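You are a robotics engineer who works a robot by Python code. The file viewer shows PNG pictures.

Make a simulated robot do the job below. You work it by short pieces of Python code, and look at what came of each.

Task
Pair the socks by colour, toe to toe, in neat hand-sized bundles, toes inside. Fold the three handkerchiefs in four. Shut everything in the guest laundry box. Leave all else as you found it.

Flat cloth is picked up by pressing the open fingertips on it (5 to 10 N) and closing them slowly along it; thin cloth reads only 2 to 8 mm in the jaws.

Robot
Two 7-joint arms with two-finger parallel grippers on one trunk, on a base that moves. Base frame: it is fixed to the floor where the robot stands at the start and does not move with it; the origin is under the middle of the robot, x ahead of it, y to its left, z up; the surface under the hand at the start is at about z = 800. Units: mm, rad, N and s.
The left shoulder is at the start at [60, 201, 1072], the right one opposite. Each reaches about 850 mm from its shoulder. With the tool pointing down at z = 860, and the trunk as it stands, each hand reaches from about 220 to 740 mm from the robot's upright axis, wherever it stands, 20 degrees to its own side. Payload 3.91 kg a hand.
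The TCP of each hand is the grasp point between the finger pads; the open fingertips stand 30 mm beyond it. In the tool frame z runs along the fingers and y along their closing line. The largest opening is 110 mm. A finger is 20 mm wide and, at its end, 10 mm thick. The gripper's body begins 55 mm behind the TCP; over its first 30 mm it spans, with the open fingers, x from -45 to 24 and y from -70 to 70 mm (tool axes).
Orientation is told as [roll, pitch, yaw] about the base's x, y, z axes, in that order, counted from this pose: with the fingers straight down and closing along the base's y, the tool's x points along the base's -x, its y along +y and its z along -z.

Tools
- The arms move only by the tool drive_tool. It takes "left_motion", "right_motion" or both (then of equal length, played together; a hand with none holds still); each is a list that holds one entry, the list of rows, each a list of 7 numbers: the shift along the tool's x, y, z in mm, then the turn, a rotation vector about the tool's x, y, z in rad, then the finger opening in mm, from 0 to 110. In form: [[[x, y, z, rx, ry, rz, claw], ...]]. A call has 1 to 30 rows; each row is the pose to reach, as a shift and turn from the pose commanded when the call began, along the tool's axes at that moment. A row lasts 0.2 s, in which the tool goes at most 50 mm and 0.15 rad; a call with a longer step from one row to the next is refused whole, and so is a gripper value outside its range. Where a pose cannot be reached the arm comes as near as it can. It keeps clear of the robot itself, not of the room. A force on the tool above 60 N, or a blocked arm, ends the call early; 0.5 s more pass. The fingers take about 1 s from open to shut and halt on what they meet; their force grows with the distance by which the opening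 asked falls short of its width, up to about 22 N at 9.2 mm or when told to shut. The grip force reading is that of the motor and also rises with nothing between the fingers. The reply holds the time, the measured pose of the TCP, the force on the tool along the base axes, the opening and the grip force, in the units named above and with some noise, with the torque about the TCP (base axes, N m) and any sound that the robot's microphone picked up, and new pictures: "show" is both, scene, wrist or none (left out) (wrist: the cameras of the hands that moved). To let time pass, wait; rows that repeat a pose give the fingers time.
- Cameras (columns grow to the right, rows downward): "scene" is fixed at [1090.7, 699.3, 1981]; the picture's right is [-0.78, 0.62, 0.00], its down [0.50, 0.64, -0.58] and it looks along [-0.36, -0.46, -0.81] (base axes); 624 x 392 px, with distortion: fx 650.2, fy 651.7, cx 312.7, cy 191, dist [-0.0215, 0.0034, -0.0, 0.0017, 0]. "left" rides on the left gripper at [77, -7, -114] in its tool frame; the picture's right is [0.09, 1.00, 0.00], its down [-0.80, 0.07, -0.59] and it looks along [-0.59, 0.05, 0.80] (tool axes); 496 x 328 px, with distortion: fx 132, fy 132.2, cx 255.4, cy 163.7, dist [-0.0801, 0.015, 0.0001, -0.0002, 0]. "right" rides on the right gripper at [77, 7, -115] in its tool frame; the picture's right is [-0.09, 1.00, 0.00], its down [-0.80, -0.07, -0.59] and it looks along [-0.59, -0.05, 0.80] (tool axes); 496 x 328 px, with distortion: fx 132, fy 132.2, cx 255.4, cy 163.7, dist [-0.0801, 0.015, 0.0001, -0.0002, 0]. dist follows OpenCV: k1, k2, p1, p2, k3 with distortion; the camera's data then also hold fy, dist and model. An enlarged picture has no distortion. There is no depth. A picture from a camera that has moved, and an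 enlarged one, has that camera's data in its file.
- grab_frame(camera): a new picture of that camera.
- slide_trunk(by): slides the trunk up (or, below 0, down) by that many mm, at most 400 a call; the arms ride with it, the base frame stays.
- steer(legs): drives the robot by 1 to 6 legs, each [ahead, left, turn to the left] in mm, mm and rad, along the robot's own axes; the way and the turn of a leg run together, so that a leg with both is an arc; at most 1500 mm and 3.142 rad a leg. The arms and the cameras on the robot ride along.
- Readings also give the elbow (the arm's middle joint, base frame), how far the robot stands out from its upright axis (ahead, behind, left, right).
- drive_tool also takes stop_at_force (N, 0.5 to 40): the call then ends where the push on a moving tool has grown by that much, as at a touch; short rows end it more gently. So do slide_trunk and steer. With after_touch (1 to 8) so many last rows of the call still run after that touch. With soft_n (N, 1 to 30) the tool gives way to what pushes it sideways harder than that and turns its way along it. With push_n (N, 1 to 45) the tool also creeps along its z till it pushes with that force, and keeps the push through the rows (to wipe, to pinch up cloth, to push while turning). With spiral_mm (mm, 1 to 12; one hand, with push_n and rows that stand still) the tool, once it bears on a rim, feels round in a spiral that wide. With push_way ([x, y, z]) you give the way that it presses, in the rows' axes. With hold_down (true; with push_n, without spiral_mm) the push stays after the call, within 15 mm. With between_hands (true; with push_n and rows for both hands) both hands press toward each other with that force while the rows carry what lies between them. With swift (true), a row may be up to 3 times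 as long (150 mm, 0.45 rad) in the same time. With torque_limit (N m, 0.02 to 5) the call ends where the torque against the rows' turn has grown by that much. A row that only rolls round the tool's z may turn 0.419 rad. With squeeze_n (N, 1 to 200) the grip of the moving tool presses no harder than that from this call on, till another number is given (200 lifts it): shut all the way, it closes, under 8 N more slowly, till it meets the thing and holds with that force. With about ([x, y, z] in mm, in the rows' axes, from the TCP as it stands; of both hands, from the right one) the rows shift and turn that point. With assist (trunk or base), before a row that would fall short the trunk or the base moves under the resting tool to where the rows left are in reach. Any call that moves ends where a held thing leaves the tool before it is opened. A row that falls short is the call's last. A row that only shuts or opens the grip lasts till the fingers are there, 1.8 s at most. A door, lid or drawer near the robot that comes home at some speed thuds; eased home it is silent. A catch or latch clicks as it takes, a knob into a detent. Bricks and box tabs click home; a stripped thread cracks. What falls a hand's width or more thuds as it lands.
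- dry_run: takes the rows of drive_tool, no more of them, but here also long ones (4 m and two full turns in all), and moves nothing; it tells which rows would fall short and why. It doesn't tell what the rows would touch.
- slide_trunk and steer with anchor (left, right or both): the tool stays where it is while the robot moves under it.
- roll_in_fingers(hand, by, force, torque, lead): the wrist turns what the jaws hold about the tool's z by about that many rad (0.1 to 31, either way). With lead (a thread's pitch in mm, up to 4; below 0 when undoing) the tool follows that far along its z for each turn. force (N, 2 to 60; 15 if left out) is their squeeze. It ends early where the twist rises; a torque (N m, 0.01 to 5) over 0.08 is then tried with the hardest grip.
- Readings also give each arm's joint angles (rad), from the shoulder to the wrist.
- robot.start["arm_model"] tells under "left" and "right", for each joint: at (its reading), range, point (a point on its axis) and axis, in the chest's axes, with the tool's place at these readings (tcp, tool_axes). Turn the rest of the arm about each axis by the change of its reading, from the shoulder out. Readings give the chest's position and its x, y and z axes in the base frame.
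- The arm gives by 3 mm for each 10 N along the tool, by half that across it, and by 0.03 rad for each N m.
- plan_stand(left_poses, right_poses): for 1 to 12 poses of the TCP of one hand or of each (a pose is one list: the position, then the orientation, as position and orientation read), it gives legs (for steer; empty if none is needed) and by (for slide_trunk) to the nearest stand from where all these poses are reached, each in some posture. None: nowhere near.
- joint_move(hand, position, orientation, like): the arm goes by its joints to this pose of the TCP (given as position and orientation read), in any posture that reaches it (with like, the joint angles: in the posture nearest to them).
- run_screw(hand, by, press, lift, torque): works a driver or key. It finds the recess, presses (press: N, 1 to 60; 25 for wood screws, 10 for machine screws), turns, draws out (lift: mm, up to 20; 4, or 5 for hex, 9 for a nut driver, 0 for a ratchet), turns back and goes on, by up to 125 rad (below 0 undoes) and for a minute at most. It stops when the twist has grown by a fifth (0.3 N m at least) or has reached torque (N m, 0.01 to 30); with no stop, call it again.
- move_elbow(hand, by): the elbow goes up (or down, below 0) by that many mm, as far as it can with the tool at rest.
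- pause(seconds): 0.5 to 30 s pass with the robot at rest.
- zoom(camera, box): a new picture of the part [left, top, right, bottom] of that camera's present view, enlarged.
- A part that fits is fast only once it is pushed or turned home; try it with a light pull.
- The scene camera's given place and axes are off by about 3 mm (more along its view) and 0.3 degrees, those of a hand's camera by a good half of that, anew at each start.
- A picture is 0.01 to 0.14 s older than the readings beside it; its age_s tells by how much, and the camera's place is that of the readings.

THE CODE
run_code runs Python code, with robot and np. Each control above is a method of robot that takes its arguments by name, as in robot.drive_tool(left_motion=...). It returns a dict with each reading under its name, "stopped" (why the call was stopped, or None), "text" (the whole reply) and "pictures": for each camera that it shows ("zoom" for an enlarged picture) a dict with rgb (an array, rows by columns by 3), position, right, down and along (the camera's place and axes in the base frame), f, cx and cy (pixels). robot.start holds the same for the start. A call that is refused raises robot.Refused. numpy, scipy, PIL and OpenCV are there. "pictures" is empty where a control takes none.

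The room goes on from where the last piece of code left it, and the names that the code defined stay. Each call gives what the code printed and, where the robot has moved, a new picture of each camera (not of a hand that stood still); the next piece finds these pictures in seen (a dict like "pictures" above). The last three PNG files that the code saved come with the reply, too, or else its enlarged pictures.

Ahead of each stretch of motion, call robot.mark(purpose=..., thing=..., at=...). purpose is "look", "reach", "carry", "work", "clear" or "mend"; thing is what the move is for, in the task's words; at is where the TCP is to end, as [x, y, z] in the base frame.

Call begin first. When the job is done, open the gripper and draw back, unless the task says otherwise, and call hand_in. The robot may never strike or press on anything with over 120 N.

Request:
begin()

```text
The code runs in /workdir/runs/start0.
t: 0.0
left_position: [487.5, 306.9, 963.7]
left_orientation: [0.0, 0.002, 0.0]
left_force: [0.0, 0.0, 0.0]
left_moment: [0.0, 0.0, 0.0]
left_gripper_width: 110.1
left_grip_force: 0.0
left_joint angles: [0.038, 0.518, -0.157, 1.62, -0.325, 0.972, 0.007]
left_elbow: [227.0, 308.0, 1346.0]
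right_position: [538.9, -143.8, 1013.4]
right_orientation: [0.0, 0.0, 0.002]
right_force: [0.0, 0.0, 0.0]
right_moment: [0.0, 0.0, 0.0]
right_gripper_width: 110.1
right_grip_force: 0.0
right_joint angles: [-0.328, 0.681, -0.178, 1.379, -0.253, 1.166, 0.293]
right_elbow: [262.0, -227.0, 1342.0]
trunk travel left (down, up): [-516.0, 74.0]
robot x, y, heading: [2.2, 0.6, 0.001]
stands out: [590.0, 290.0, 380.0, 290.0]
chest position: [2.4, 0.4, 1072.0]
chest axes: [[1.0, 0.0, -0.0023], [0.0, 1.0, -0.0004], [0.0023, 0.0004, 1.0]]
at 0 s; pictures: scene, right, left
```

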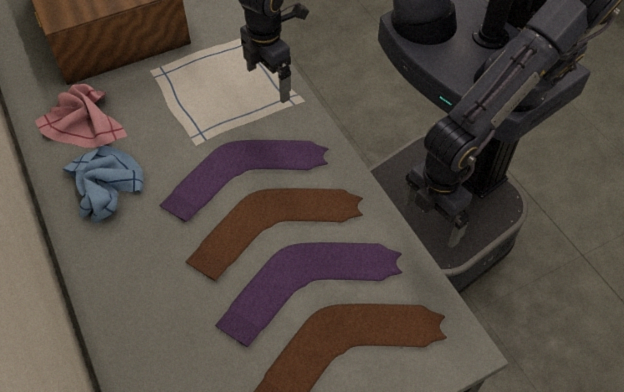

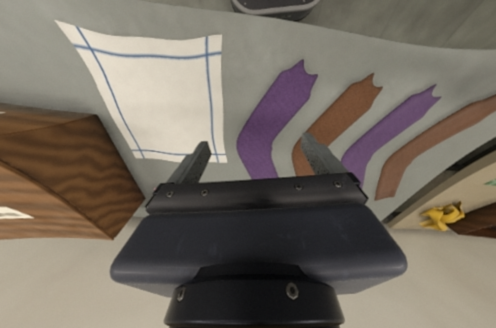

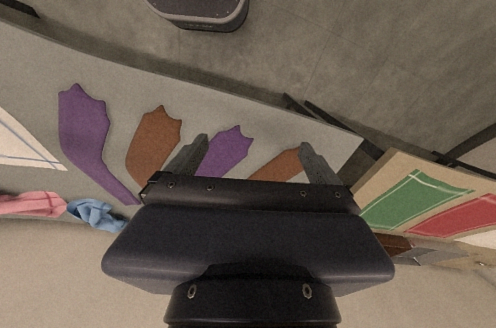

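```python
import json
s=robot.start
print(s.keys())
for k,v in s['pictures'].items():
    print(k,{a:(b if a!='rgb' else b.shape) for a,b in v.items()})
print(s['arm_model'])
print(s['text'])
from PIL import Image
import os
print(os.getcwd(), os.listdir('.'))
z1=robot.zoom(camera='scene',box=[0,0,312,196])
z2=robot.zoom(camera='scene',box=[140,120,480,392])
print(z1['text'])
print({a:(b if a!='rgb' else b.shape) for a,b in z1['pictures']['zoom'].items()})
```

```text
dict_keys(['stopped', 'text', 't', 'left_position', 'left_orientation', 'left_force', 'left_moment', 'left_gripper_width', 'left_grip_force', 'left_joint angles', 'left_elbow', 'right_position', 'right_orientation', 'right_force', 'right_moment', 'right_gripper_width', 'right_grip_force', 'right_joint angles', 'right_elbow', 'trunk travel left (down, up)', 'robot x, y, heading', 'stands out', 'chest position', 'chest axes', 'pictures', 'arm_model'])
scene {'position': array([1090.7,  699.3, 1981. ]), 'right': array([-0.7837,  0.6212,  0.    ]), 'down': array([ 0.5043,  0.6363, -0.5838]), 'along': array([-0.3627, -0.4575, -0.8119]), 'f': 650.2, 'cx': 312.7, 'cy': 191.0, 'fy': 651.7, 'dist': array([-0.0215,  0.0034, -0.    ,  0.0017,  0.    ]), 'model': 'radial', 'age_s': 0.1, 'rgb': (392, 624, 3)}
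right {'position': array([ 462. , -137.1, 1127.8]), 'right': array([8.700e-02, 9.962e-01, 9.000e-04]), 'down': array([ 0.8017, -0.0706,  0.5937]), 'along': array([ 0.5915, -0.051 , -0.8048]), 'f': 132.0, 'cx': 255.4, 'cy': 163.7, 'fy': 132.2, 'dist': array([-0.0801,  0.015 ,  0.0001, -0.0002,  0.    ]), 'model': 'radial', 'age_s': 0.11, 'rgb': (328, 496, 3)}
left {'position': array([ 411.3,  299.8, 1078.3]), 'right': array([-0.0882,  0.9961,  0.0019]), 'down': array([0.8019, 0.0699, 0.5934]), 'along': array([ 0.591 ,  0.0538, -0.8049]), 'f': 132.0, 'cx': 255.4, 'cy': 163.7, 'fy': 132.2, 'dist': array([-0.0801,  0.015 ,  0.0001, -0.0002,  0.    ]), 'model': 'radial', 'age_s': 0.09, 'rgb': (328, 496, 3)}
{'left': {'at': [0.03787, 0.51854, -0.15743, 1.61897, -0.32498, 0.97197, 0.00681], 'range': [[-2.25147, 2.25147], [-1.46608, 2.05949], [-2.56563, 2.56563], [0.03491, 2.6529], [-2.86234, 2.86234], [-2.00713, 2.00713], [-3.00197, 3.00197]], 'point': [[57.9, 145.8, -150.8], [57.6, 201.0, 0.4], [107.6, 232.9, 82.6], [224.3, 307.5, 274.5], [307.0, 307.0, 218.4], [482.6, 305.9, 99.4], [482.8, 306.0, 29.4]], 'axis': [[-0.0021, 0.3425, 0.9395], [-0.0372, 0.9388, -0.3424], [-0.4934, -0.3152, -0.8107], [-0.173, 0.949, -0.2636], [-0.8277, 0.005, 0.5612], [0.0065, 1.0, 0.0007], [-0.003, -0.0007, 1.0]], 'slides': [False, False, False, False, False, False, False], 'tcp': [483.2, 306.1, -105.6], 'tool_axes': [[-1.0, -0.0003, -0.003], [-0.0003, 1.0, 0.0007], [0.003, 0.0007, -1.0]]}, 'right': {'at': [-0.3276, 0.68138, -0.17855, 1.37846, -0.25307, 1.16605, 0.29234], 'range': [[-2.25147, 2.25147], [-1.46608, 2.05949], [-2.56563, 2.56563], [0.03491, 2.6529], [-2.86234, 2.86234], [-2.00713, 2.00713], [-3.00197, 3.00197]], 'point': [[57.9, -146.6, -150.9], [57.6, -201.8, 0.3], [117.9, -209.6, 81.4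], [258.6, -227.6, 270.8], [346.6, -201.1, 231.8], [533.6, -144.7, 149.0], [533.8, -144.7, 79.0]], 'axis': [[0.0021, 0.3433, -0.9392], [-0.3225, 0.8893, 0.3243], [0.5946, -0.0763, 0.8004], [-0.1865, 0.9553, 0.2296], [0.8814, 0.2659, -0.3905], [-0.2892, 0.9573, -0.001], [0.0037, 0.0001, -1.0]], 'slides': [False, False, False, False, False, False, False], 'tcp': [534.3, -144.7, -56.0], 'tool_axes': [[-1.0, -0.0011, -0.0037], [-0.0011, 1.0, 0.0001], [0.0037, 0.0001, -1.0]]}}
t: 0.0
left_position: [487.5, 306.9, 963.7]
left_orientation: [0.0, 0.002, 0.0]
left_force: [0.0, 0.0, 0.0]
left_moment: [0.0, 0.0, 0.0]
left_gripper_width: 110.1
left_grip_force: 0.0
left_joint angles: [0.038, 0.518, -0.157, 1.62, -0.325, 0.972, 0.007]
left_elbow: [227.0, 308.0, 1346.0]
right_position: [538.9, -143.8, 1013.4]
right_orientation: [0.0, 0.0, 0.002]
right_force: [0.0, 0.0, 0.0]
right_moment: [0.0, 0.0, 0.0]
right_gripper_width: 110.1
right_grip_force: 0.0
right_joint angles: [-0.328, 0.681, -0.178, 1.379, -0.253, 1.166, 0.293]
right_elbow: [262.0, -227.0, 1342.0]
trunk travel left (down, up): [-516.0, 74.0]
robot x, y, heading: [2.2, 0.6, 0.001]
stands out: [590.0, 290.0, 380.0, 290.0]
chest position: [2.4, 0.4, 1072.0]
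chest axes: [[1.0, 0.0, -0.0023], [0.0, 1.0, -0.0004], [0.0023, 0.0004, 1.0]]
/workdir/runs/start0 ['now.json', '.link', '.new', '.mark', '.shown', 'printed.txt', 'pics']
1.97 times; it has an f, cx and cy of its own
{'position': array([1090.7,  699.3, 1981. ]), 'right': array([-0.7837,  0.6212,  0.    ]), 'down': array([ 0.5043,  0.6363, -0.5838]), 'along': array([-0.3627, -0.4575, -0.8119]), 'f': 1281.1, 'cx': 623.6, 'cy': 378.4, 'age_s': 0.1, 'rgb': (388, 624, 3)}
at 0 s; pictures: 002_zoom.png, 003_zoom.png
```

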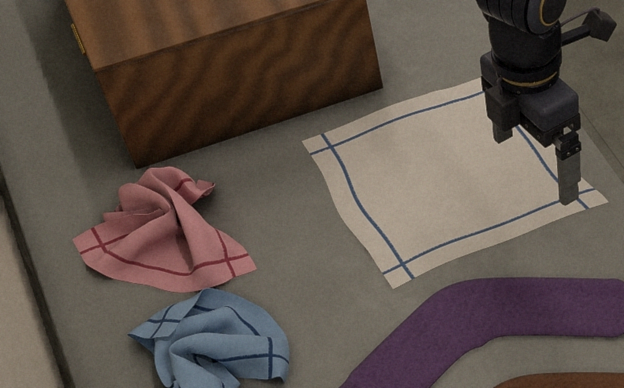

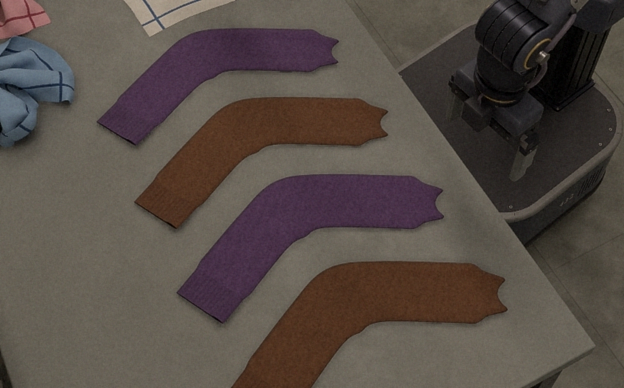

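```python
lib = r'''
import numpy as np, cv2
from PIL import Image, ImageDraw
from scipy.spatial.transform import Rotation as Rot
def camR(c): return np.array([c['right'],c['down'],c['along']],float)
def proj(c,P):
    P=np.asarray(P,float); sh=P.shape[:-1]
    q=(P.reshape(-1,3)-np.asarray(c['position']))@camR(c).T
    z=np.where(q[:,2]>1e-3,q[:,2],np.nan)
    x=q[:,0]/z;y=q[:,1]/z
    d=c.get('dist')
    if d is not None:
        r2=x*x+y*y
        k=1+d[0]*r2+d[1]*r2**2+d[4]*r2**3
        x,y=x*k+2*d[2]*x*y+d[3]*(r2+2*x*x), y*k+d[2]*(r2+2*y*y)+2*d[3]*x*y
    return np.stack([x*c['f']+c['cx'],y*c.get('fy',c['f'])+c['cy']],-1).reshape(*sh,2)
def ray(c,uv):
    u,v=uv
    x0=(u-c['cx'])/c['f'];y0=(v-c['cy'])/c.get('fy',c['f'])
    x,y=x0,y0
    d=c.get('dist')
    if d is not None:
        for i in range(50):
            r2=x*x+y*y
            k=1+d[0]*r2+d[1]*r2**2+d[4]*r2**3
            x=(x0-(2*d[2]*x*y+d[3]*(r2+2*x*x)))/k; y=(y0-(d[2]*(r2+2*y*y)+2*d[3]*x*y))/k
    r=np.array([x,y,1.])@camR(c)
    return r/np.linalg.norm(r)
def hit(c,uv,z=800):
    r=ray(c,uv);p=np.asarray(c['position'],float)
    return p+r*(z-p[2])/r[2]
def tri(*obs):
    A=np.zeros((3,3));b=np.zeros(3)
    for c,uv in obs:
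        r=ray(c,uv);M=np.eye(3)-np.outer(r,r);A+=M;b+=M@np.asarray(c['position'],float)
    P=np.linalg.solve(A,b)
    err=[np.linalg.norm(np.cross(P-np.asarray(c['position']),ray(c,uv))) for c,uv in obs]
    return P,np.round(err,1)
def ortho(c,x0,x1,y0,y1,z=800,s=1.0,grid=50,name=None,gain=1.0):
    # picture: up = +x, left = +y ; s px per mm
    H=int((x1-x0)*s);W=int((y1-y0)*s)
    X=x1-(np.arange(H)+.5)/s;Y=y1-(np.arange(W)+.5)/s
    P=np.stack(list(np.meshgrid(X,Y,indexing='ij'))+[np.full((H,W),z)],-1)
    uv=np.nan_to_num(proj(c,P),nan=-10).astype(np.float32)
    im=cv2.remap(np.ascontiguousarray(c['rgb']).astype(np.uint8),uv[...,0],uv[...,1],cv2.INTER_CUBIC)
    im=np.clip(im.astype(float)*gain,0,255).astype(np.uint8)
    raw=im.copy()
    if grid:
        I=Image.fromarray(im);D=ImageDraw.Draw(I,'RGBA')
        for x in np.arange(np.ceil(x0/grid)*grid,x1,grid):
            D.line([(0,(x1-x)*s),(W,(x1-x)*s)],fill=(255,255,255,50));D.text((2,(x1-x)*s-11),str(int(x)),fill=(255,255,0,255))
        for y in np.arange(np.ceil(y0/grid)*grid,y1,grid):
            D.line([((y1-y)*s,0),((y1-y)*s,H)],fill=(255,255,255,50));D.text(((y1-y)*s+2,2),str(int(y)),fill=(0,255,255,255))
        im=np.array(I)
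    if name: Image.fromarray(im).save(name)
    return raw
def big(c,name,k=2,gain=1.0):
    im=np.clip(c['rgb'].astype(float)*gain,0,255).astype(np.uint8)
    Image.fromarray(cv2.resize(im,None,fx=k,fy=k,interpolation=cv2.INTER_CUBIC)).save(name)
'''
open('lib.py','w').write(lib)
exec(lib)
S0=robot.start['pictures']
ortho(S0['scene'],300,1200,-600,700,name='a.png',gain=1.5,s=0.9);
ortho(S0['right'],200,1200,-900,700,name='b.png',gain=1.2,s=0.7);
ortho(S0['left'],100,1200,-500,1300,name='c.png',gain=1.2,s=0.6);
```

```text
at 0 s; pictures: a.png, b.png, c.png
```

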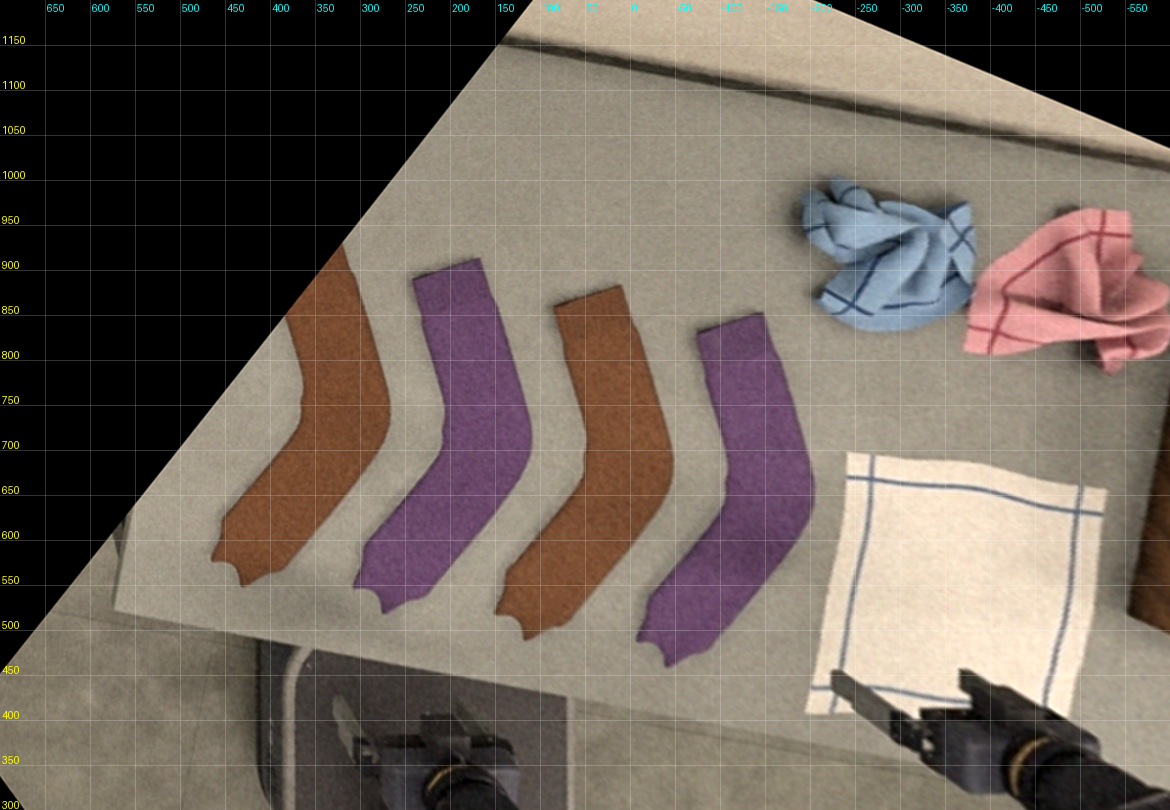

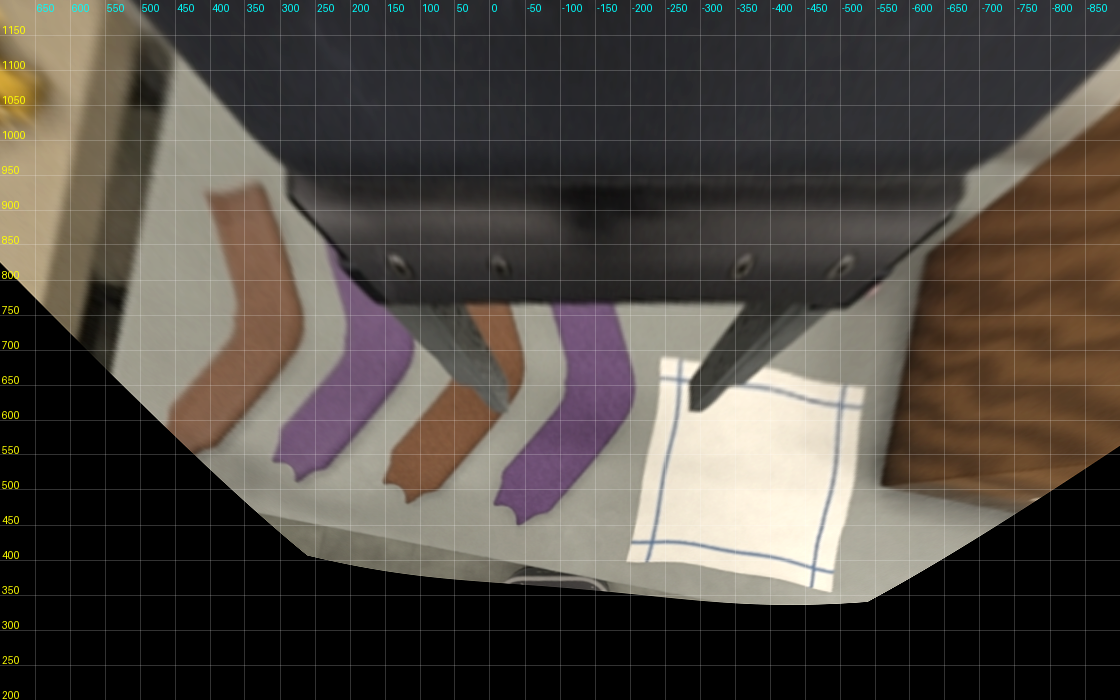

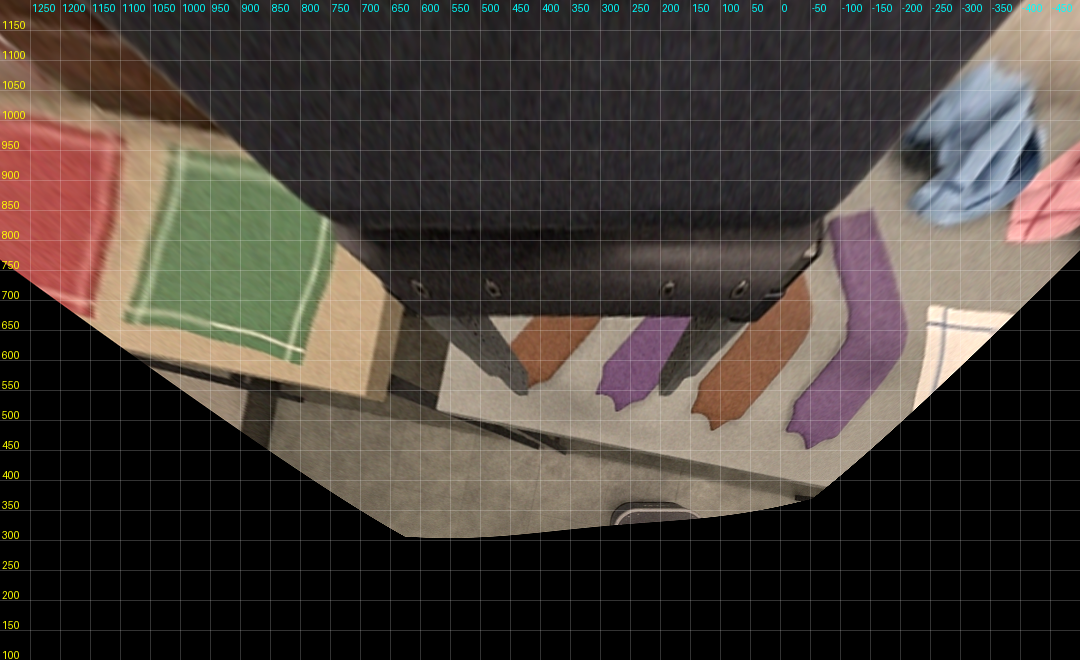

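```python
z1=robot.zoom(camera='right',box=[0,70,180,260])
z2=robot.zoom(camera='scene',box=[10,0,210,100])
z3=robot.zoom(camera='left',box=[330,120,496,300])
```

```text
at 0 s; pictures: 004_zoom.png, 005_zoom.png, 006_zoom.png
```

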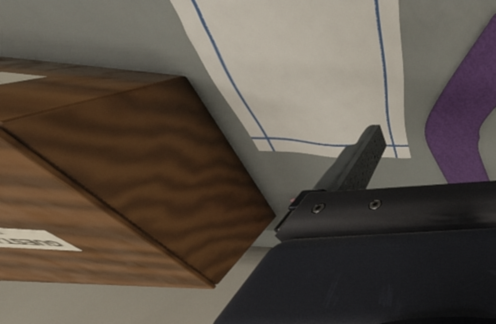

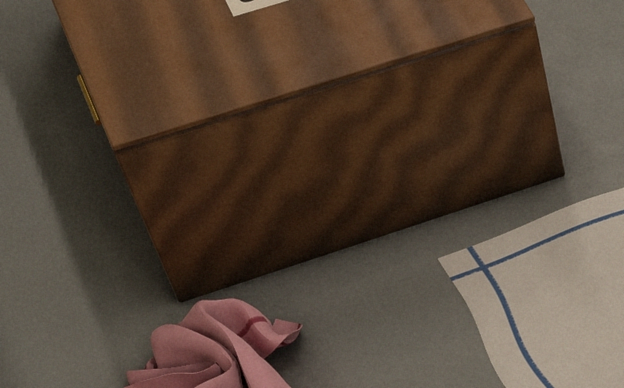

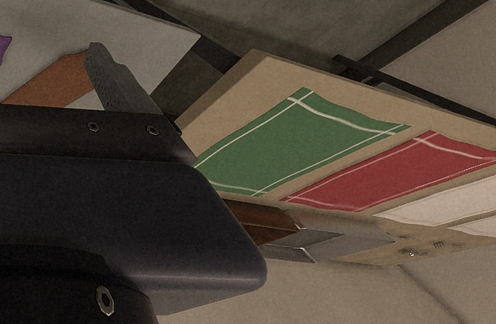

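```python
import time
z1=robot.zoom(camera='scene',box=[340,0,624,300]);c=z1['pictures']['zoom'];big(c,'a.png',2,2.2)
z2=robot.zoom(camera='scene',box=[20,70,160,230]);c2=z2['pictures']['zoom'];big(c2,'b.png',2,1.6)
print(c['rgb'].shape,c2['rgb'].shape)
sc=S0['scene']
for n,uv in dict(corner=(507,365),edge1=(372,175),edge2=(430,257),wall1=(100,391),wall2=(0,90),boxFL=(190.5,44),boxBL=(67,84)).items():
    print(n,hit(sc,uv).round())
```

```text
(388, 624, 3) (388, 624, 3)
corner [527. 576. 800.]
edge1 [429.  83. 800.]
edge2 [477. 318. 800.]
wall1 [1151.  145.  800.]
wall2 [ 990. -706.  800.]
boxFL [ 519. -549.  800.]
boxBL [ 846. -619.  800.]
at 0 s; pictures: a.png, b.png
```

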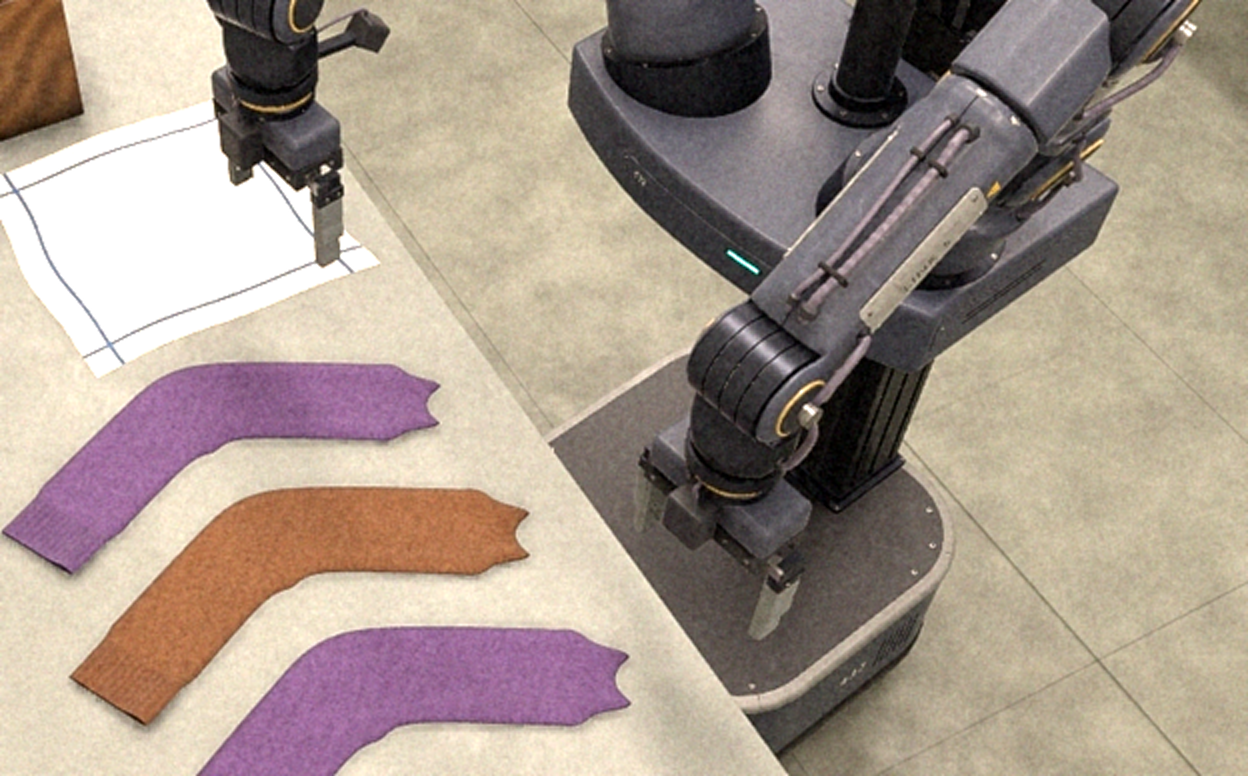

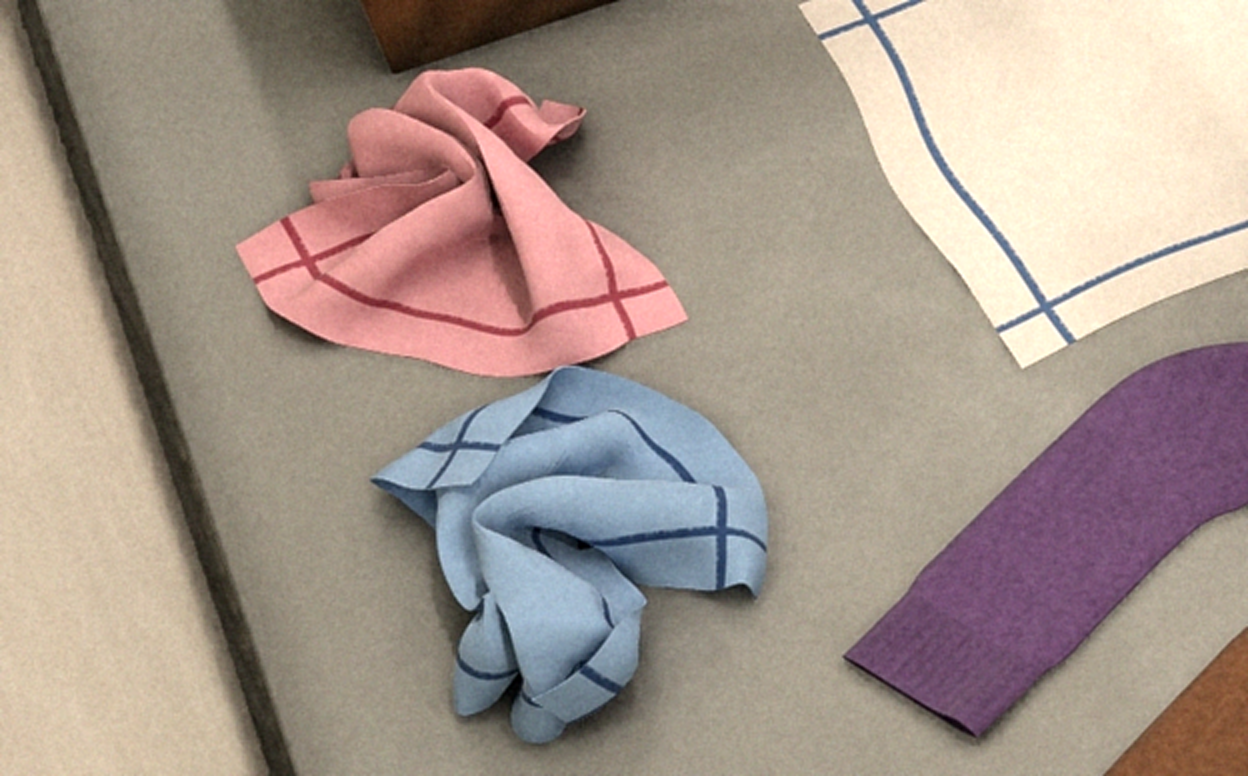

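```python
def hity(c,uv,y):
    r=ray(c,uv);p=np.asarray(c['position'],float)
    return p+r*(y-p[1])/r[1]
for n,uv in dict(led=(742,262),frontTop=(745,240),frontBot=(735,285)).items():
    print(n,hity(c,np.array(uv)/2,0).round())
for n,uv in dict(cornerR_top=(575,47),cornerR_bot=(570,105),cornerL_top=(935,322),cornerL_bot=(925,372)).items():
    print(n,[hit(c,np.array(uv)/2,z).round() for z in (820,860,900)])
th=np.arctan2(527-429,576-83);print(th,np.arctan2(1151-990,145+706))
print(robot.plan_stand(left_poses=[[850,-113,830,0,0,0],[900,200,830,0,0,0],[560,440,830,0,0,0]],right_poses=[[850,-113,830,0,0,0]])['text'])
```

```text
led [102.   0. 761.]
frontTop [105.   0. 794.]
frontBot [104.   0. 729.]
cornerR_top [array([  67., -295.,  820.]), array([ 102., -261.,  860.]), array([ 137., -227.,  900.])]
cornerR_bot [array([ 131., -231.,  820.]), array([ 164., -199.,  860.]), array([ 197., -167.,  900.])]
cornerL_top [array([ 65., 198., 820.]), array([100., 215., 860.]), array([136., 232., 900.])]
cornerL_bot [array([118., 232., 820.]), array([151., 248., 860.]), array([185., 264., 900.])]
0.19622505706801455 0.1869792699189111
legs: [[375.0, -75.0, 0.0]]
by: 0.0
at 0 s; pictures: scene
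```

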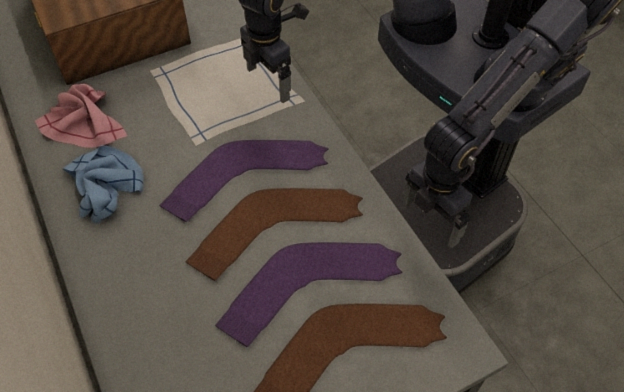

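```python
lib2 = r'''
TH=-0.192
RT=Rot.from_euler('z',TH).as_matrix()   # table -> base
R0=np.diag([-1.,1,-1])
def B(p): return RT@np.asarray(p,float)
def T(p): return RT.T@np.asarray(p,float)
def tc(c):
    d=dict(c)
    for k in ('position','right','down','along'): d[k]=T(c[k])
    return d
def ori2R(o): return RT.T@Rot.from_euler('xyz',o).as_matrix()@R0   # tool axes in table frame
def R2ori(R): return Rot.from_matrix(RT@R@R0).as_euler('xyz')
def Rt(yaw=0,lean=0,az=0):
    # yaw (deg): turn about vertical, 0 = closing along v. lean (deg): finger tips swing toward azimuth az (deg, table frame)
    a=np.radians(az);ax=np.array([np.sin(a),-np.cos(a),0])
    return Rot.from_rotvec(ax*np.radians(lean)).as_matrix()@Rot.from_euler('z',yaw,degrees=True).as_matrix()@R0
class St: last=None
def upd(r):
    if r.get('left_position') is not None: St.last=r
    return r
def pose(h):
    r=St.last
    return T(r[h+'_position']),ori2R(r[h+'_orientation']),r[h+'_gripper_width']
def stand():
    x,y,a=St.last['robot x, y, heading'];p=T([x,y,0]);return np.array([p[0],p[1],a-TH])
def rep(r=None):
    r=r or St.last
    print('t',r['t'],'stopped',r['stopped'],'stand',stand().round(3),'chest z',r['chest position'][2])
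    for h in ('left','right'):
        R=ori2R(r[h+'_orientation'])
        print(' ',h,T(r[h+'_position']).round(1),'z',R[:,2].round(2),'yaw',round(np.degrees(np.arctan2(-R[0,1],R[1,1])),1),'F',T(r[h+'_force']).round(1),'w',r[h+'_gripper_width'],'g',r[h+'_grip_force'],'elb',T(r[h+'_elbow']).round())
    keys=('t:','left_','right_','trunk travel','robot x','stands out','chest')
    ex=[l for l in r['text'].split('\n') if l.strip() and not l.startswith(keys)]
    if ex: print('  >>',' | '.join(ex))
def zoomT(cam,box):
    return tc(robot.zoom(camera=cam,box=[int(b) for b in box])['pictures']['zoom'])
def view(u0,u1,v0,v1,z=800,s=2,name='a.png',gain=1.6,grid=50,cam='scene'):
    c=tc(S0['scene']) if cam=='scene' else tc(robot.grab_frame(camera=cam)['pictures'][cam])
    W,H=(624,392) if cam=='scene' else (496,328)
    uv=proj(c,[[a,b,z] for a in np.linspace(u0,u1,4) for b in np.linspace(v0,v1,4)])
    lo=np.maximum(np.nanmin(uv,0)-3,0);hi=np.minimum(np.nanmax(uv,0)+3,[W,H])
    cz=zoomT(cam,[lo[0],lo[1],hi[0],hi[1]])
    raw=ortho(cz,u0,u1,v0,v1,z=z,s=s,name=name,gain=gain,grid=grid)
    return cz,raw
def mark(purpose,thing,at): robot.mark(purpose=purpose,thing=thing,at=[round(float(x),1) for x in B(at)])
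def rows_from(h,poses,start=None):
    p0,Ra,_=start or pose(h)
    return [[*map(float,Ra.T@(np.asarray(p)-p0)),*map(float,Rot.from_matrix(Ra.T@R).as_rotvec()),float(np.clip(w,0,110))] for p,R,w in poses]
'''
open('lib2.py','w').write(lib2);exec(lib2)
upd(robot.start);rep()
cz,raw=view(380,920,-120,640,z=803,s=1.6)
cz2,raw2=view(380,1120,-560,0,z=803,s=1.4,name='b.png',gain=1.4)
```

```text
t 0.0 stopped None stand [2.045 1.009 0.193] chest z 1072.0
  left [420.  394.3 963.7] z [-0. -0. -1.] yaw 11.0 F [0. 0. 0.] w 110.1 g 0.0 elb [ 164.  346. 1346.]
  right [ 556.4  -38.3 1013.4] z [ 0.  0. -1.] yaw 11.1 F [0. 0. 0.] w 110.1 g 0.0 elb [ 301. -173. 1342.]
at 0 s; pictures: a.png, b.png
```

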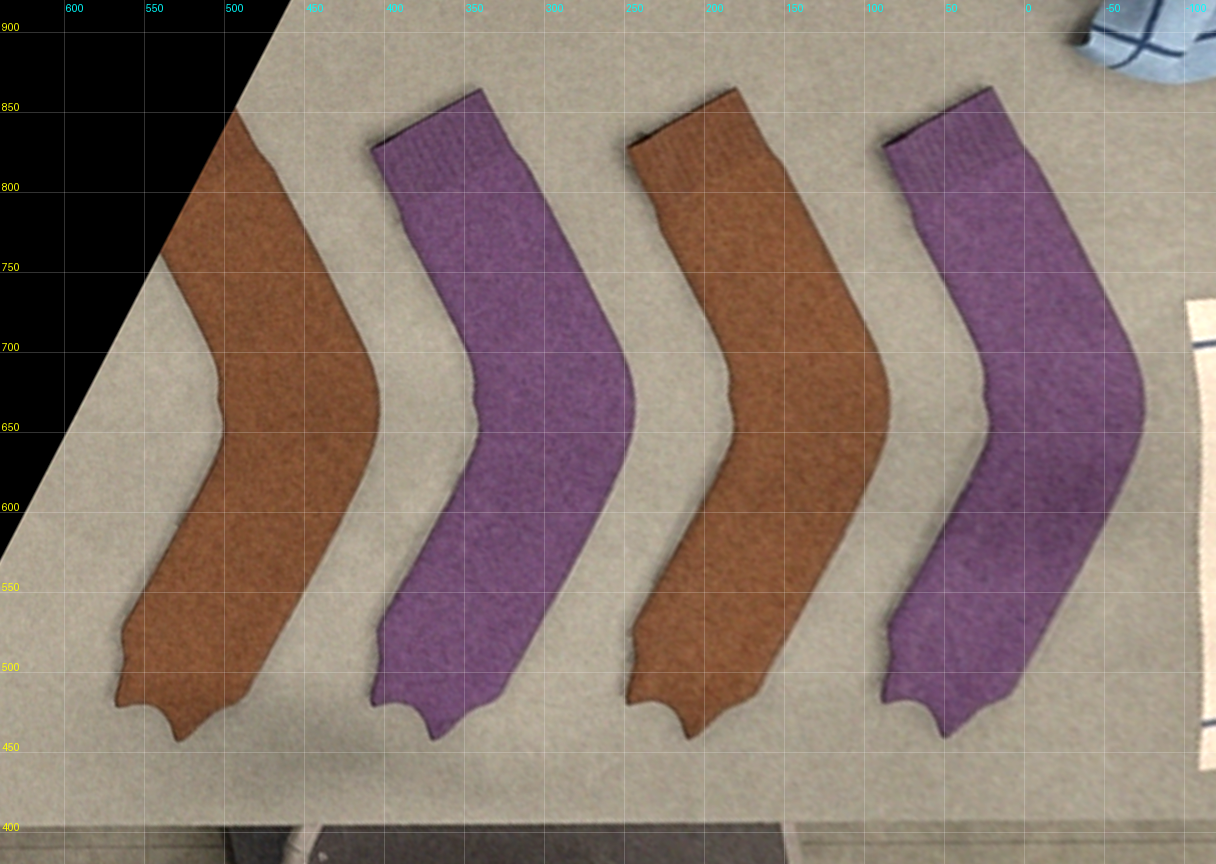

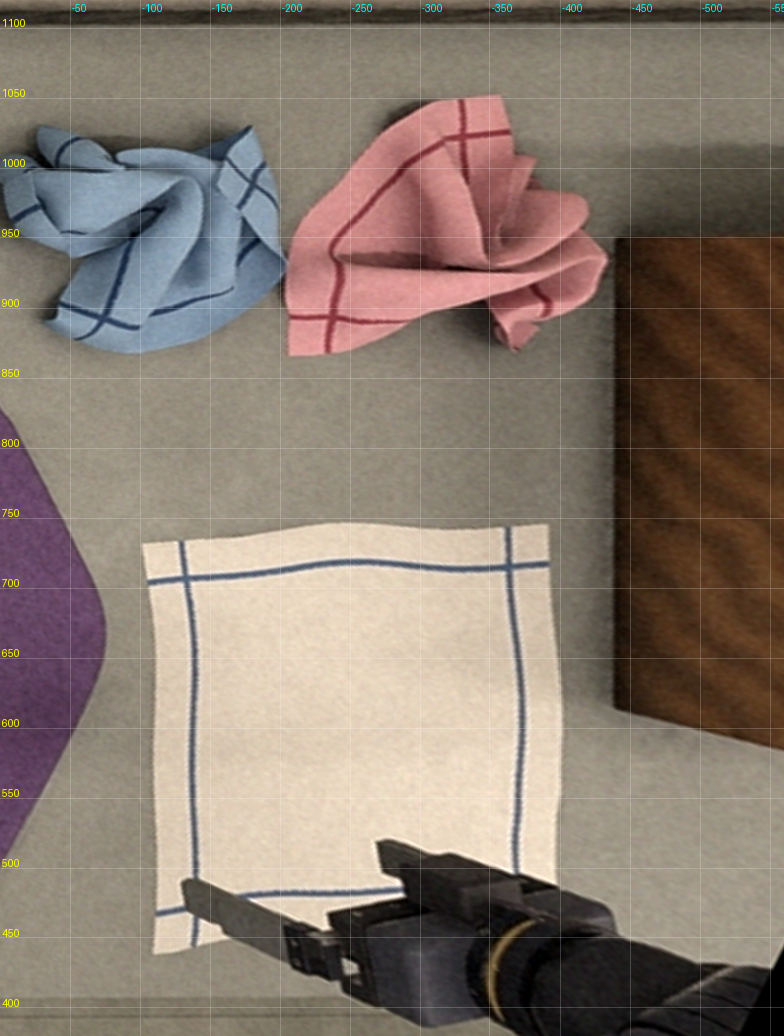

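```python
cl=zoomT('left',[250,60,430,200]);big(cl,'a.png',2,2.2)
cs=zoomT('scene',[420,280,624,392]);big(cs,'b.png',2,2.4)
cl2=zoomT('left',[0,0,300,130]);big(cl2,'c.png',2,2.0)
print(cl['rgb'].shape)
```

```text
(324, 496, 3)
at 0 s; pictures: a.png, b.png, c.png
```

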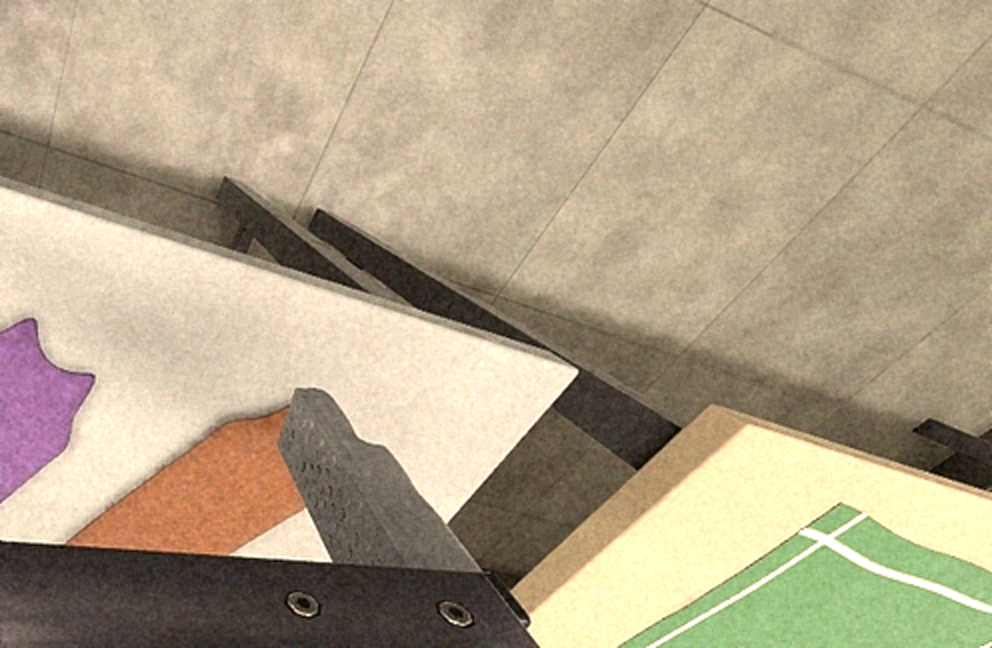

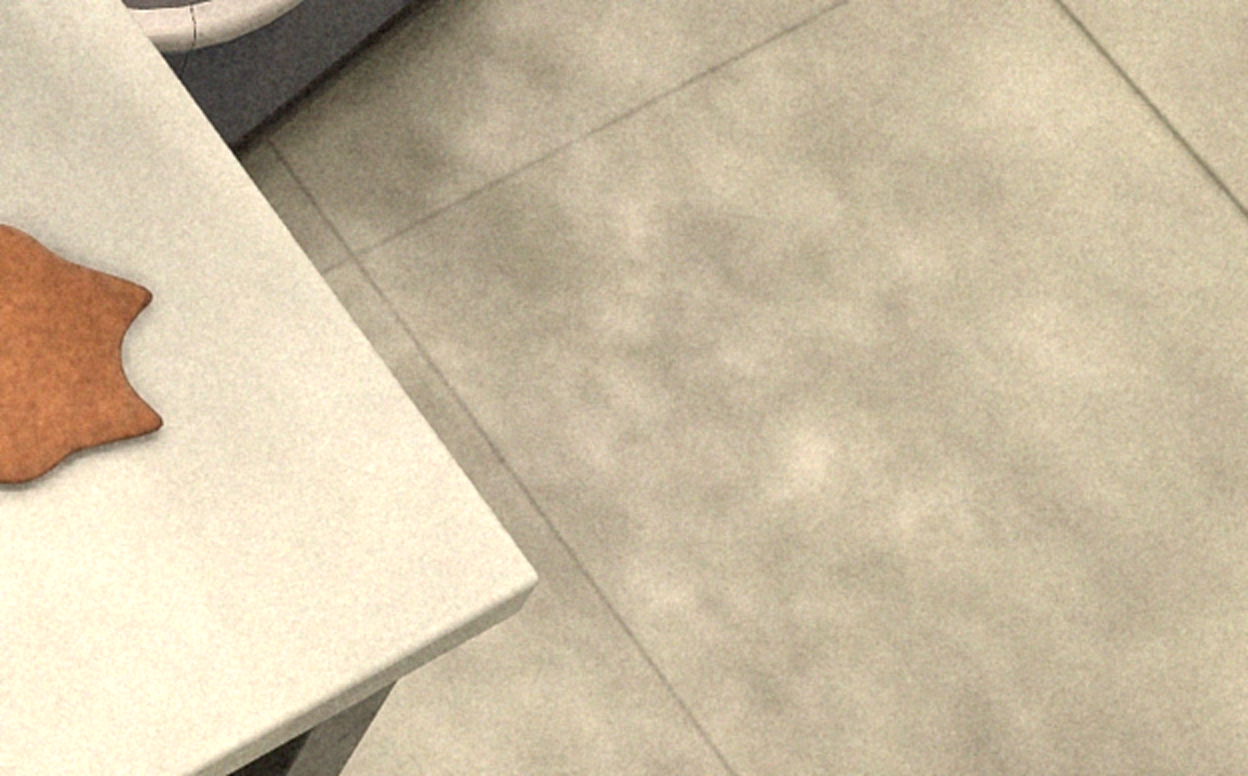

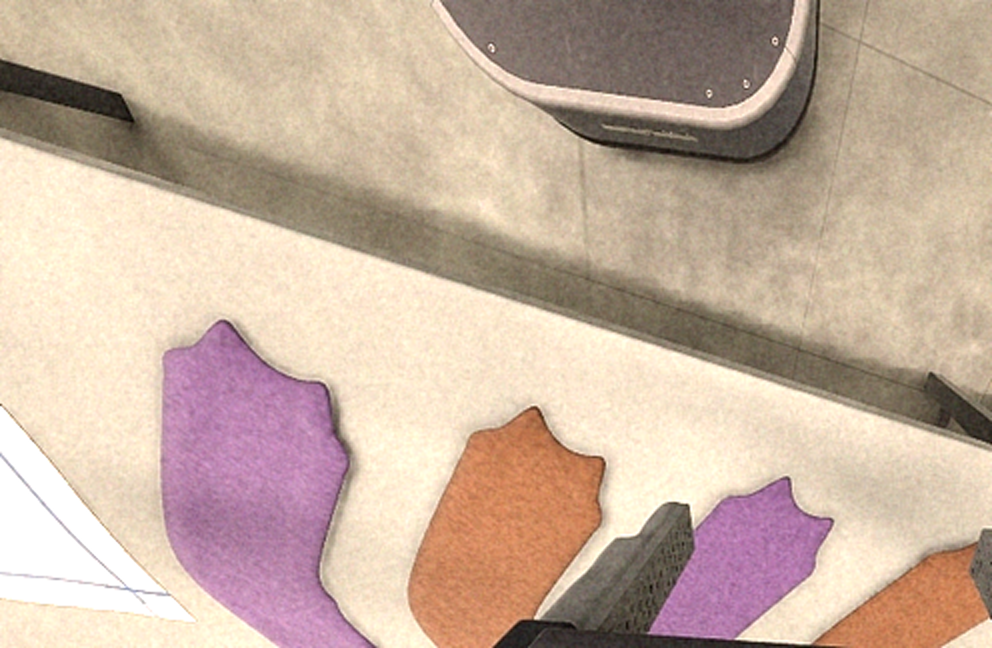

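```python
for n,uv in dict(leg1a=(224,178),leg1b=(217,203),leg2a=(318,209),leg2b=(308,228),leg3=(915,428)).items():
    print(n,hit(cl,np.array(uv)/2,0).round())
for n,uv in dict(legRa=(122,95),legRb=(134,122),legL=(930,374)).items():
    print(n,hit(cl2,np.array(uv)/2,0).round())
for n,uv in dict(b1=(600,145),b2=(740,162),b3=(790,140),b4=(818,70)).items():
    print(n,B(hit(cl2,np.array(uv)/2,30)).round())
print('corner',hit(cs,(538/2,577/2),800))
```

```text
leg1a [423. 618.   0.]
leg1b [463. 622.   0.]
leg2a [422. 800.   0.]
leg2b [455. 798.   0.]
leg3 [ 453. 2345.    0.]
legRa [ 417. -889.    0.]
legRb [ 450. -891.    0.]
legL [425. 620.   0.]
b1 [ 232. -136.   30.]
b2 [231. 108.  30.]
b3 [197. 197.  30.]
b4 [114. 241.  30.]
corner [402.33903735 662.93907573 800.        ]
at 0 s; pictures: none, as the robot has not moved
```

```python
lib3 = r'''
from scipy.interpolate import PchipInterpolator
def virt(p,R,st):
    # pose (table frame) at planned stand st -> same pose relative to the robot at its present stand
    s0=stand();M=Rot.from_euler('z',s0[2]-st[2]).as_matrix()
    return M@(np.asarray(p,float)-[st[0],st[1],0])+[s0[0],s0[1],0], M@R
def dry(L=None,R=None,st=None,show=True):
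    kw={}
    for h,w in (('left',L),('right',R)):
        if w is None: continue
        ps=[(*virt(p,Rm,st),o) if st is not None else (p,Rm,o) for p,Rm,o in w]
        kw[h+'_motion']=[rows_from(h,ps)]
    r=robot.dry_run(**kw)
    if show: print(r['text'])
    return r
def spline(start,wps):
    # smooth curve through the way points, parameter = way point index; no overshoot
    P=np.array([start[0]]+[np.asarray(w[0],float) for w in wps]);Rs=[start[1]]+[w[1] for w in wps];W=np.array([start[2]]+[w[2] for w in wps],float)
    return P,Rs,W
def plan(hands,step=40,rot=0.13,minrows=1,smooth=True):
    # hands: dict hand -> list of way points (same count); returns dict hand -> list of poses
    data={h:spline(pose(h),w) for h,w in hands.items()}
    n=len(next(iter(hands.values())))
    steps=np.broadcast_to(step,n).astype(float)
    cost=np.zeros(n)
    for h,(P,Rs,W) in data.items():
        for i in range(n):
            a=np.linalg.norm(Rot.from_matrix(Rs[i].T@Rs[i+1]).as_rotvec())
            cost[i]=max(cost[i],np.linalg.norm(P[i+1]-P[i])/steps[i],a/rot,0.3)
    t=np.r_[0,np.cumsum(cost)]
    N=max(minrows,int(np.ceil(t[-1])))
    while True:
        out={};ok=True
        for h,(P,Rs,W) in data.items():
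            ts=np.linspace(0,t[-1],N+1)
            Pp=PchipInterpolator(t,P)(ts) if smooth else np.stack([np.interp(ts,t,P[:,k]) for k in range(3)],1)
            Ww=np.interp(ts,t,W);Rr=[]
            for x in ts:
                i=min(np.searchsorted(t,x,side='right')-1,n-1);f=(x-t[i])/(t[i+1]-t[i])
                Rr.append(Rs[i]@Rot.from_rotvec(f*Rot.from_matrix(Rs[i].T@Rs[i+1]).as_rotvec()).as_matrix())
            if np.linalg.norm(np.diff(Pp,axis=0),axis=1).max()>49: ok=False
            out[h]=[(Pp[k],Rr[k],Ww[k]) for k in range(1,N+1)]
        if ok: return out
        N+=1
GRIP={'left':110.,'right':110.}   # opening last asked for
def play(paths,check=True,quiet=False,**kw):
    N=len(next(iter(paths.values())));k=int(np.ceil(N/30));edges=np.linspace(0,N,k+1).round().astype(int)
    starts={h:cmdpose(h) for h in paths}
    for a,b in zip(edges[:-1],edges[1:]):
        args={h+'_motion':[rows_from(h,p[a:b],starts[h])] for h,p in paths.items()}
        if check:
            d=robot.dry_run(**args)
            if not dry_ok(d): print('DRY:',d['text']);raise RuntimeError('not reachable')
        r=upd(robot.drive_tool(**args,**kw))
        for h,p in paths.items(): starts[h]=p[b-1];GRIP[h]=p[b-1][2]
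        if r['stopped']: break
    if not quiet: rep(r)
    return r
def cmdpose(h):
    p,R,w=pose(h)
    F=T(St.last[h+'_force']);f=F@R[:,2]
    if f<-3: p=p-R[:,2]*f*0.3     # the arm gives under load
    return p,R,GRIP[h]
def go(L=None,R=None,step=40,rot=0.13,smooth=True,minrows=1,**kw):
    hands={h:w for h,w in (('left',L),('right',R)) if w is not None}
    return play(plan(hands,step,rot,minrows,smooth),**kw)
def drive_to(u,v,head=None,**kw):
    s=stand();head=s[2] if head is None else head;da=head-s[2]
    d=np.array([u-s[0],v-s[1]]);a=s[2]+da/2
    d=np.array([[np.cos(a),np.sin(a)],[-np.sin(a),np.cos(a)]])@d
    if abs(da)>1e-3: d*=(da/2)/np.sin(da/2)
    r=upd(robot.steer(legs=[[float(d[0]),float(d[1]),float(da)]],**kw));rep(r);return r
'''
lib3=lib3.replace("data={h:spline(pose(h),w)","data={h:spline(cmdpose(h),w)")
open('lib3.py','w').write(lib3);exec(lib3)
cuff=np.array([820,40,830.]);toe=np.array([512,46,830.]);PITCH=159.5
Rc=Rt(28);Rtoe=Rt(-30)
up=np.array([0,0,170.]);V=np.array([0,1.,0])
d=dry(L=[(toe+up,Rtoe,45),(toe,Rtoe,45),(toe+up,Rtoe,45),(toe+up+160*V,Rtoe,45),(toe+160*V,Rtoe,45)],R=[(cuff+up,Rc,45),(cuff,Rc,45),(cuff+up,Rc,45),(cuff+up+160*V,Rc,45),(cuff+160*V,Rc,45)],st=(170,125,0.193))
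print({k:v for k,v in d.items() if k!='pictures'})
```

```text
every row is in reach
{'stopped': None, 'text': 'every row is in reach', 'every row is in reach': ''}
at 0 s; pictures: scene
```

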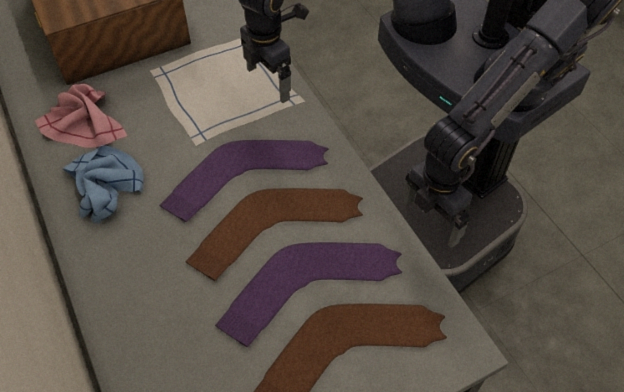

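```python
def dry_ok(d): return 'every row is in reach' in d['text']
for st in [(170,205,0.193),(180,240,0.193),(165,230,0.35),(165,260,0.45),(160,280,0.55)]:
    print(st)
    d=dry(L=[(toe+up,Rtoe,45),(toe,Rtoe,45),(toe+up,Rtoe,45),(toe+up+330*V,Rtoe,45),(toe+330*V,Rtoe,45)],R=[(cuff+up,Rc,45),(cuff,Rc,45),(cuff+up,Rc,45),(cuff+up+330*V,Rc,45),(cuff+330*V,Rc,45)],st=st)
```

```text
(170, 205, 0.193)
left hand would fall short: row 1, 3 (row 1: the arm would meet the other arm; short by 12.0 mm and 0.017 rad; another posture of the arm reaches the last pose; with assist the robot looks for a place from which the rows are in reach)
right hand would fall short: row 4, 5 (row 4: joint 4 at its end (1 is at the shoulder); short by 36.0 mm and 0.0 rad; no clear posture reaches the last pose from here; it does with the base 100.0 mm ahead and 0.0 to the left; it does with the tool turned by [0.454, -0.244, 0.0] rad about the base axes; with assist the robot looks for a place from which the rows are in reach)
(180, 240, 0.193)
left hand would fall short: row 1, 2, 3, 4 (row 1: the arm would meet the other arm; short by 28.0 mm and 0.035 rad; another posture of the arm reaches the last pose; with assist the robot looks for a place from which the rows are in reach)
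(165, 230, 0.35)
left hand would fall short: row 1 (row 1: the arm would meet the other arm; short by 37.0 mm and 0.052 rad; another posture of the arm reaches the last pose; with assist the robot looks for a place from which the rows are in reach)
(165, 260, 0.45)
left hand would fall short: row 1 (row 1: the arm would meet the other arm; short by 75.0 mm and 0.105 rad; another posture of the arm reaches the last pose; with assist the robot looks for a place from which the rows are in reach)
right hand would fall short: row 1 (row 1: the arm would meet the other arm; short by 13.0 mm and 0.0 rad; another posture of the arm reaches the last pose; with assist the robot looks for a place from which the rows are in reach)
(160, 280, 0.55)
left hand would fall short: row 1 (row 1: the arm would meet the other arm; short by 118.0 mm and 0.175 rad; another posture of the arm reaches the last pose; with assist the robot looks for a place from which the rows are in reach)
at 0 s; pictures: scene
```

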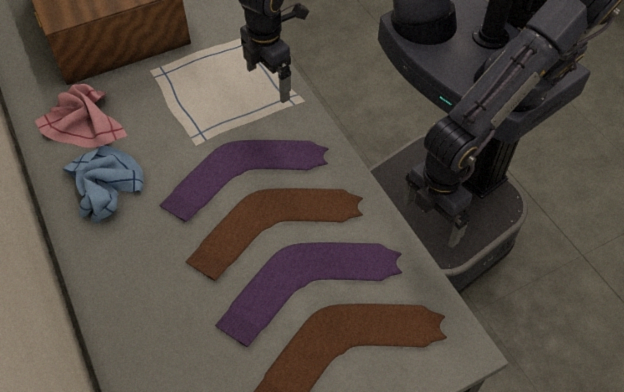

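```python
mark('reach','purple sock',cuff)
drive_to(170,125)
r=go(L=[(toe+[0,20,70],Rtoe,45),(toe+[0,0,18],Rtoe,45)],R=[(cuff+[0,0,80],Rc,45),(cuff+[0,0,18],Rc,45)],step=[42,25])
```

```text
t 2.0 stopped None stand [170.267 122.95    0.194] chest z 1071.9
  left [590.3 518.9 963.4] z [-0. -0. -1.] yaw 11.1 F [ 0.3 -0.  -0.1] w 110.1 g 0.1 elb [ 335.  469. 1346.]
  right [ 726.8   86.9 1013.2] z [-0. -0. -1.] yaw 11.2 F [-0.2  0.2 -0.2] w 110.1 g 0.2 elb [ 471.  -48. 1342.]
t 7.2 stopped None stand [170.267 122.95    0.194] chest z 1072.0
  left [511.4  45.2 848.7] z [-0.  0. -1.] yaw -29.8 F [ 0.2 -0.4  0. ] w 44.2 g 0.1 elb [ 419.  222. 1295.]
  right [819.   39.4 849.1] z [ 0.  0. -1.] yaw 27.9 F [0.1 0.1 0. ] w 44.0 g 0.0 elb [ 568.  -47. 1226.]
  >> left joints allow a turn about the tool's z of: [4.014, -3.491] | right joints allow a turn about the tool's z of: [3.491, -3.142]
at 7 s; pictures: scene, right, left
```

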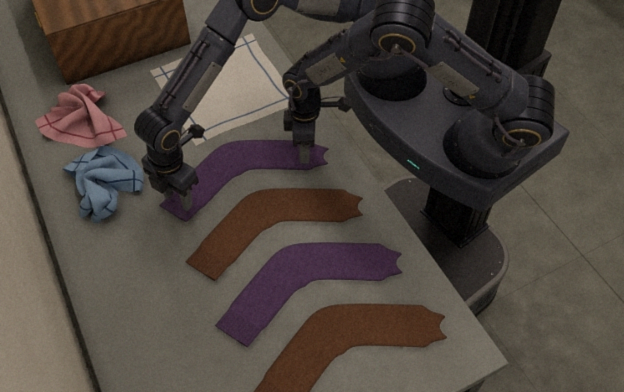

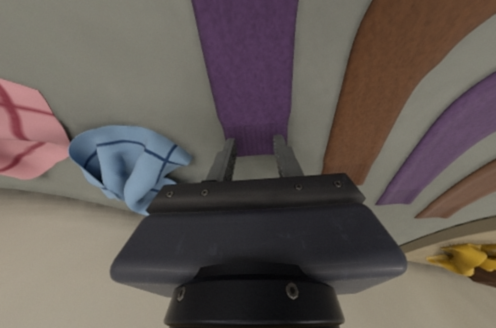

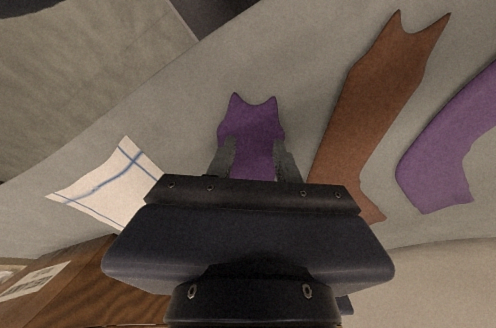

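```python
cR=tc(seen['right']);cL=tc(seen['left'])
ortho(cR,620,900,-100,280,z=803,s=2.5,name='a.png',gain=1.5);
ortho(cL,380,660,-130,280,z=803,s=2.5,name='b.png',gain=1.5);
c=zoomT('left',[0,200,130,328]);big(c,'c.png',2,1.6)
```

```text
at 7 s; pictures: a.png, b.png, c.png
```

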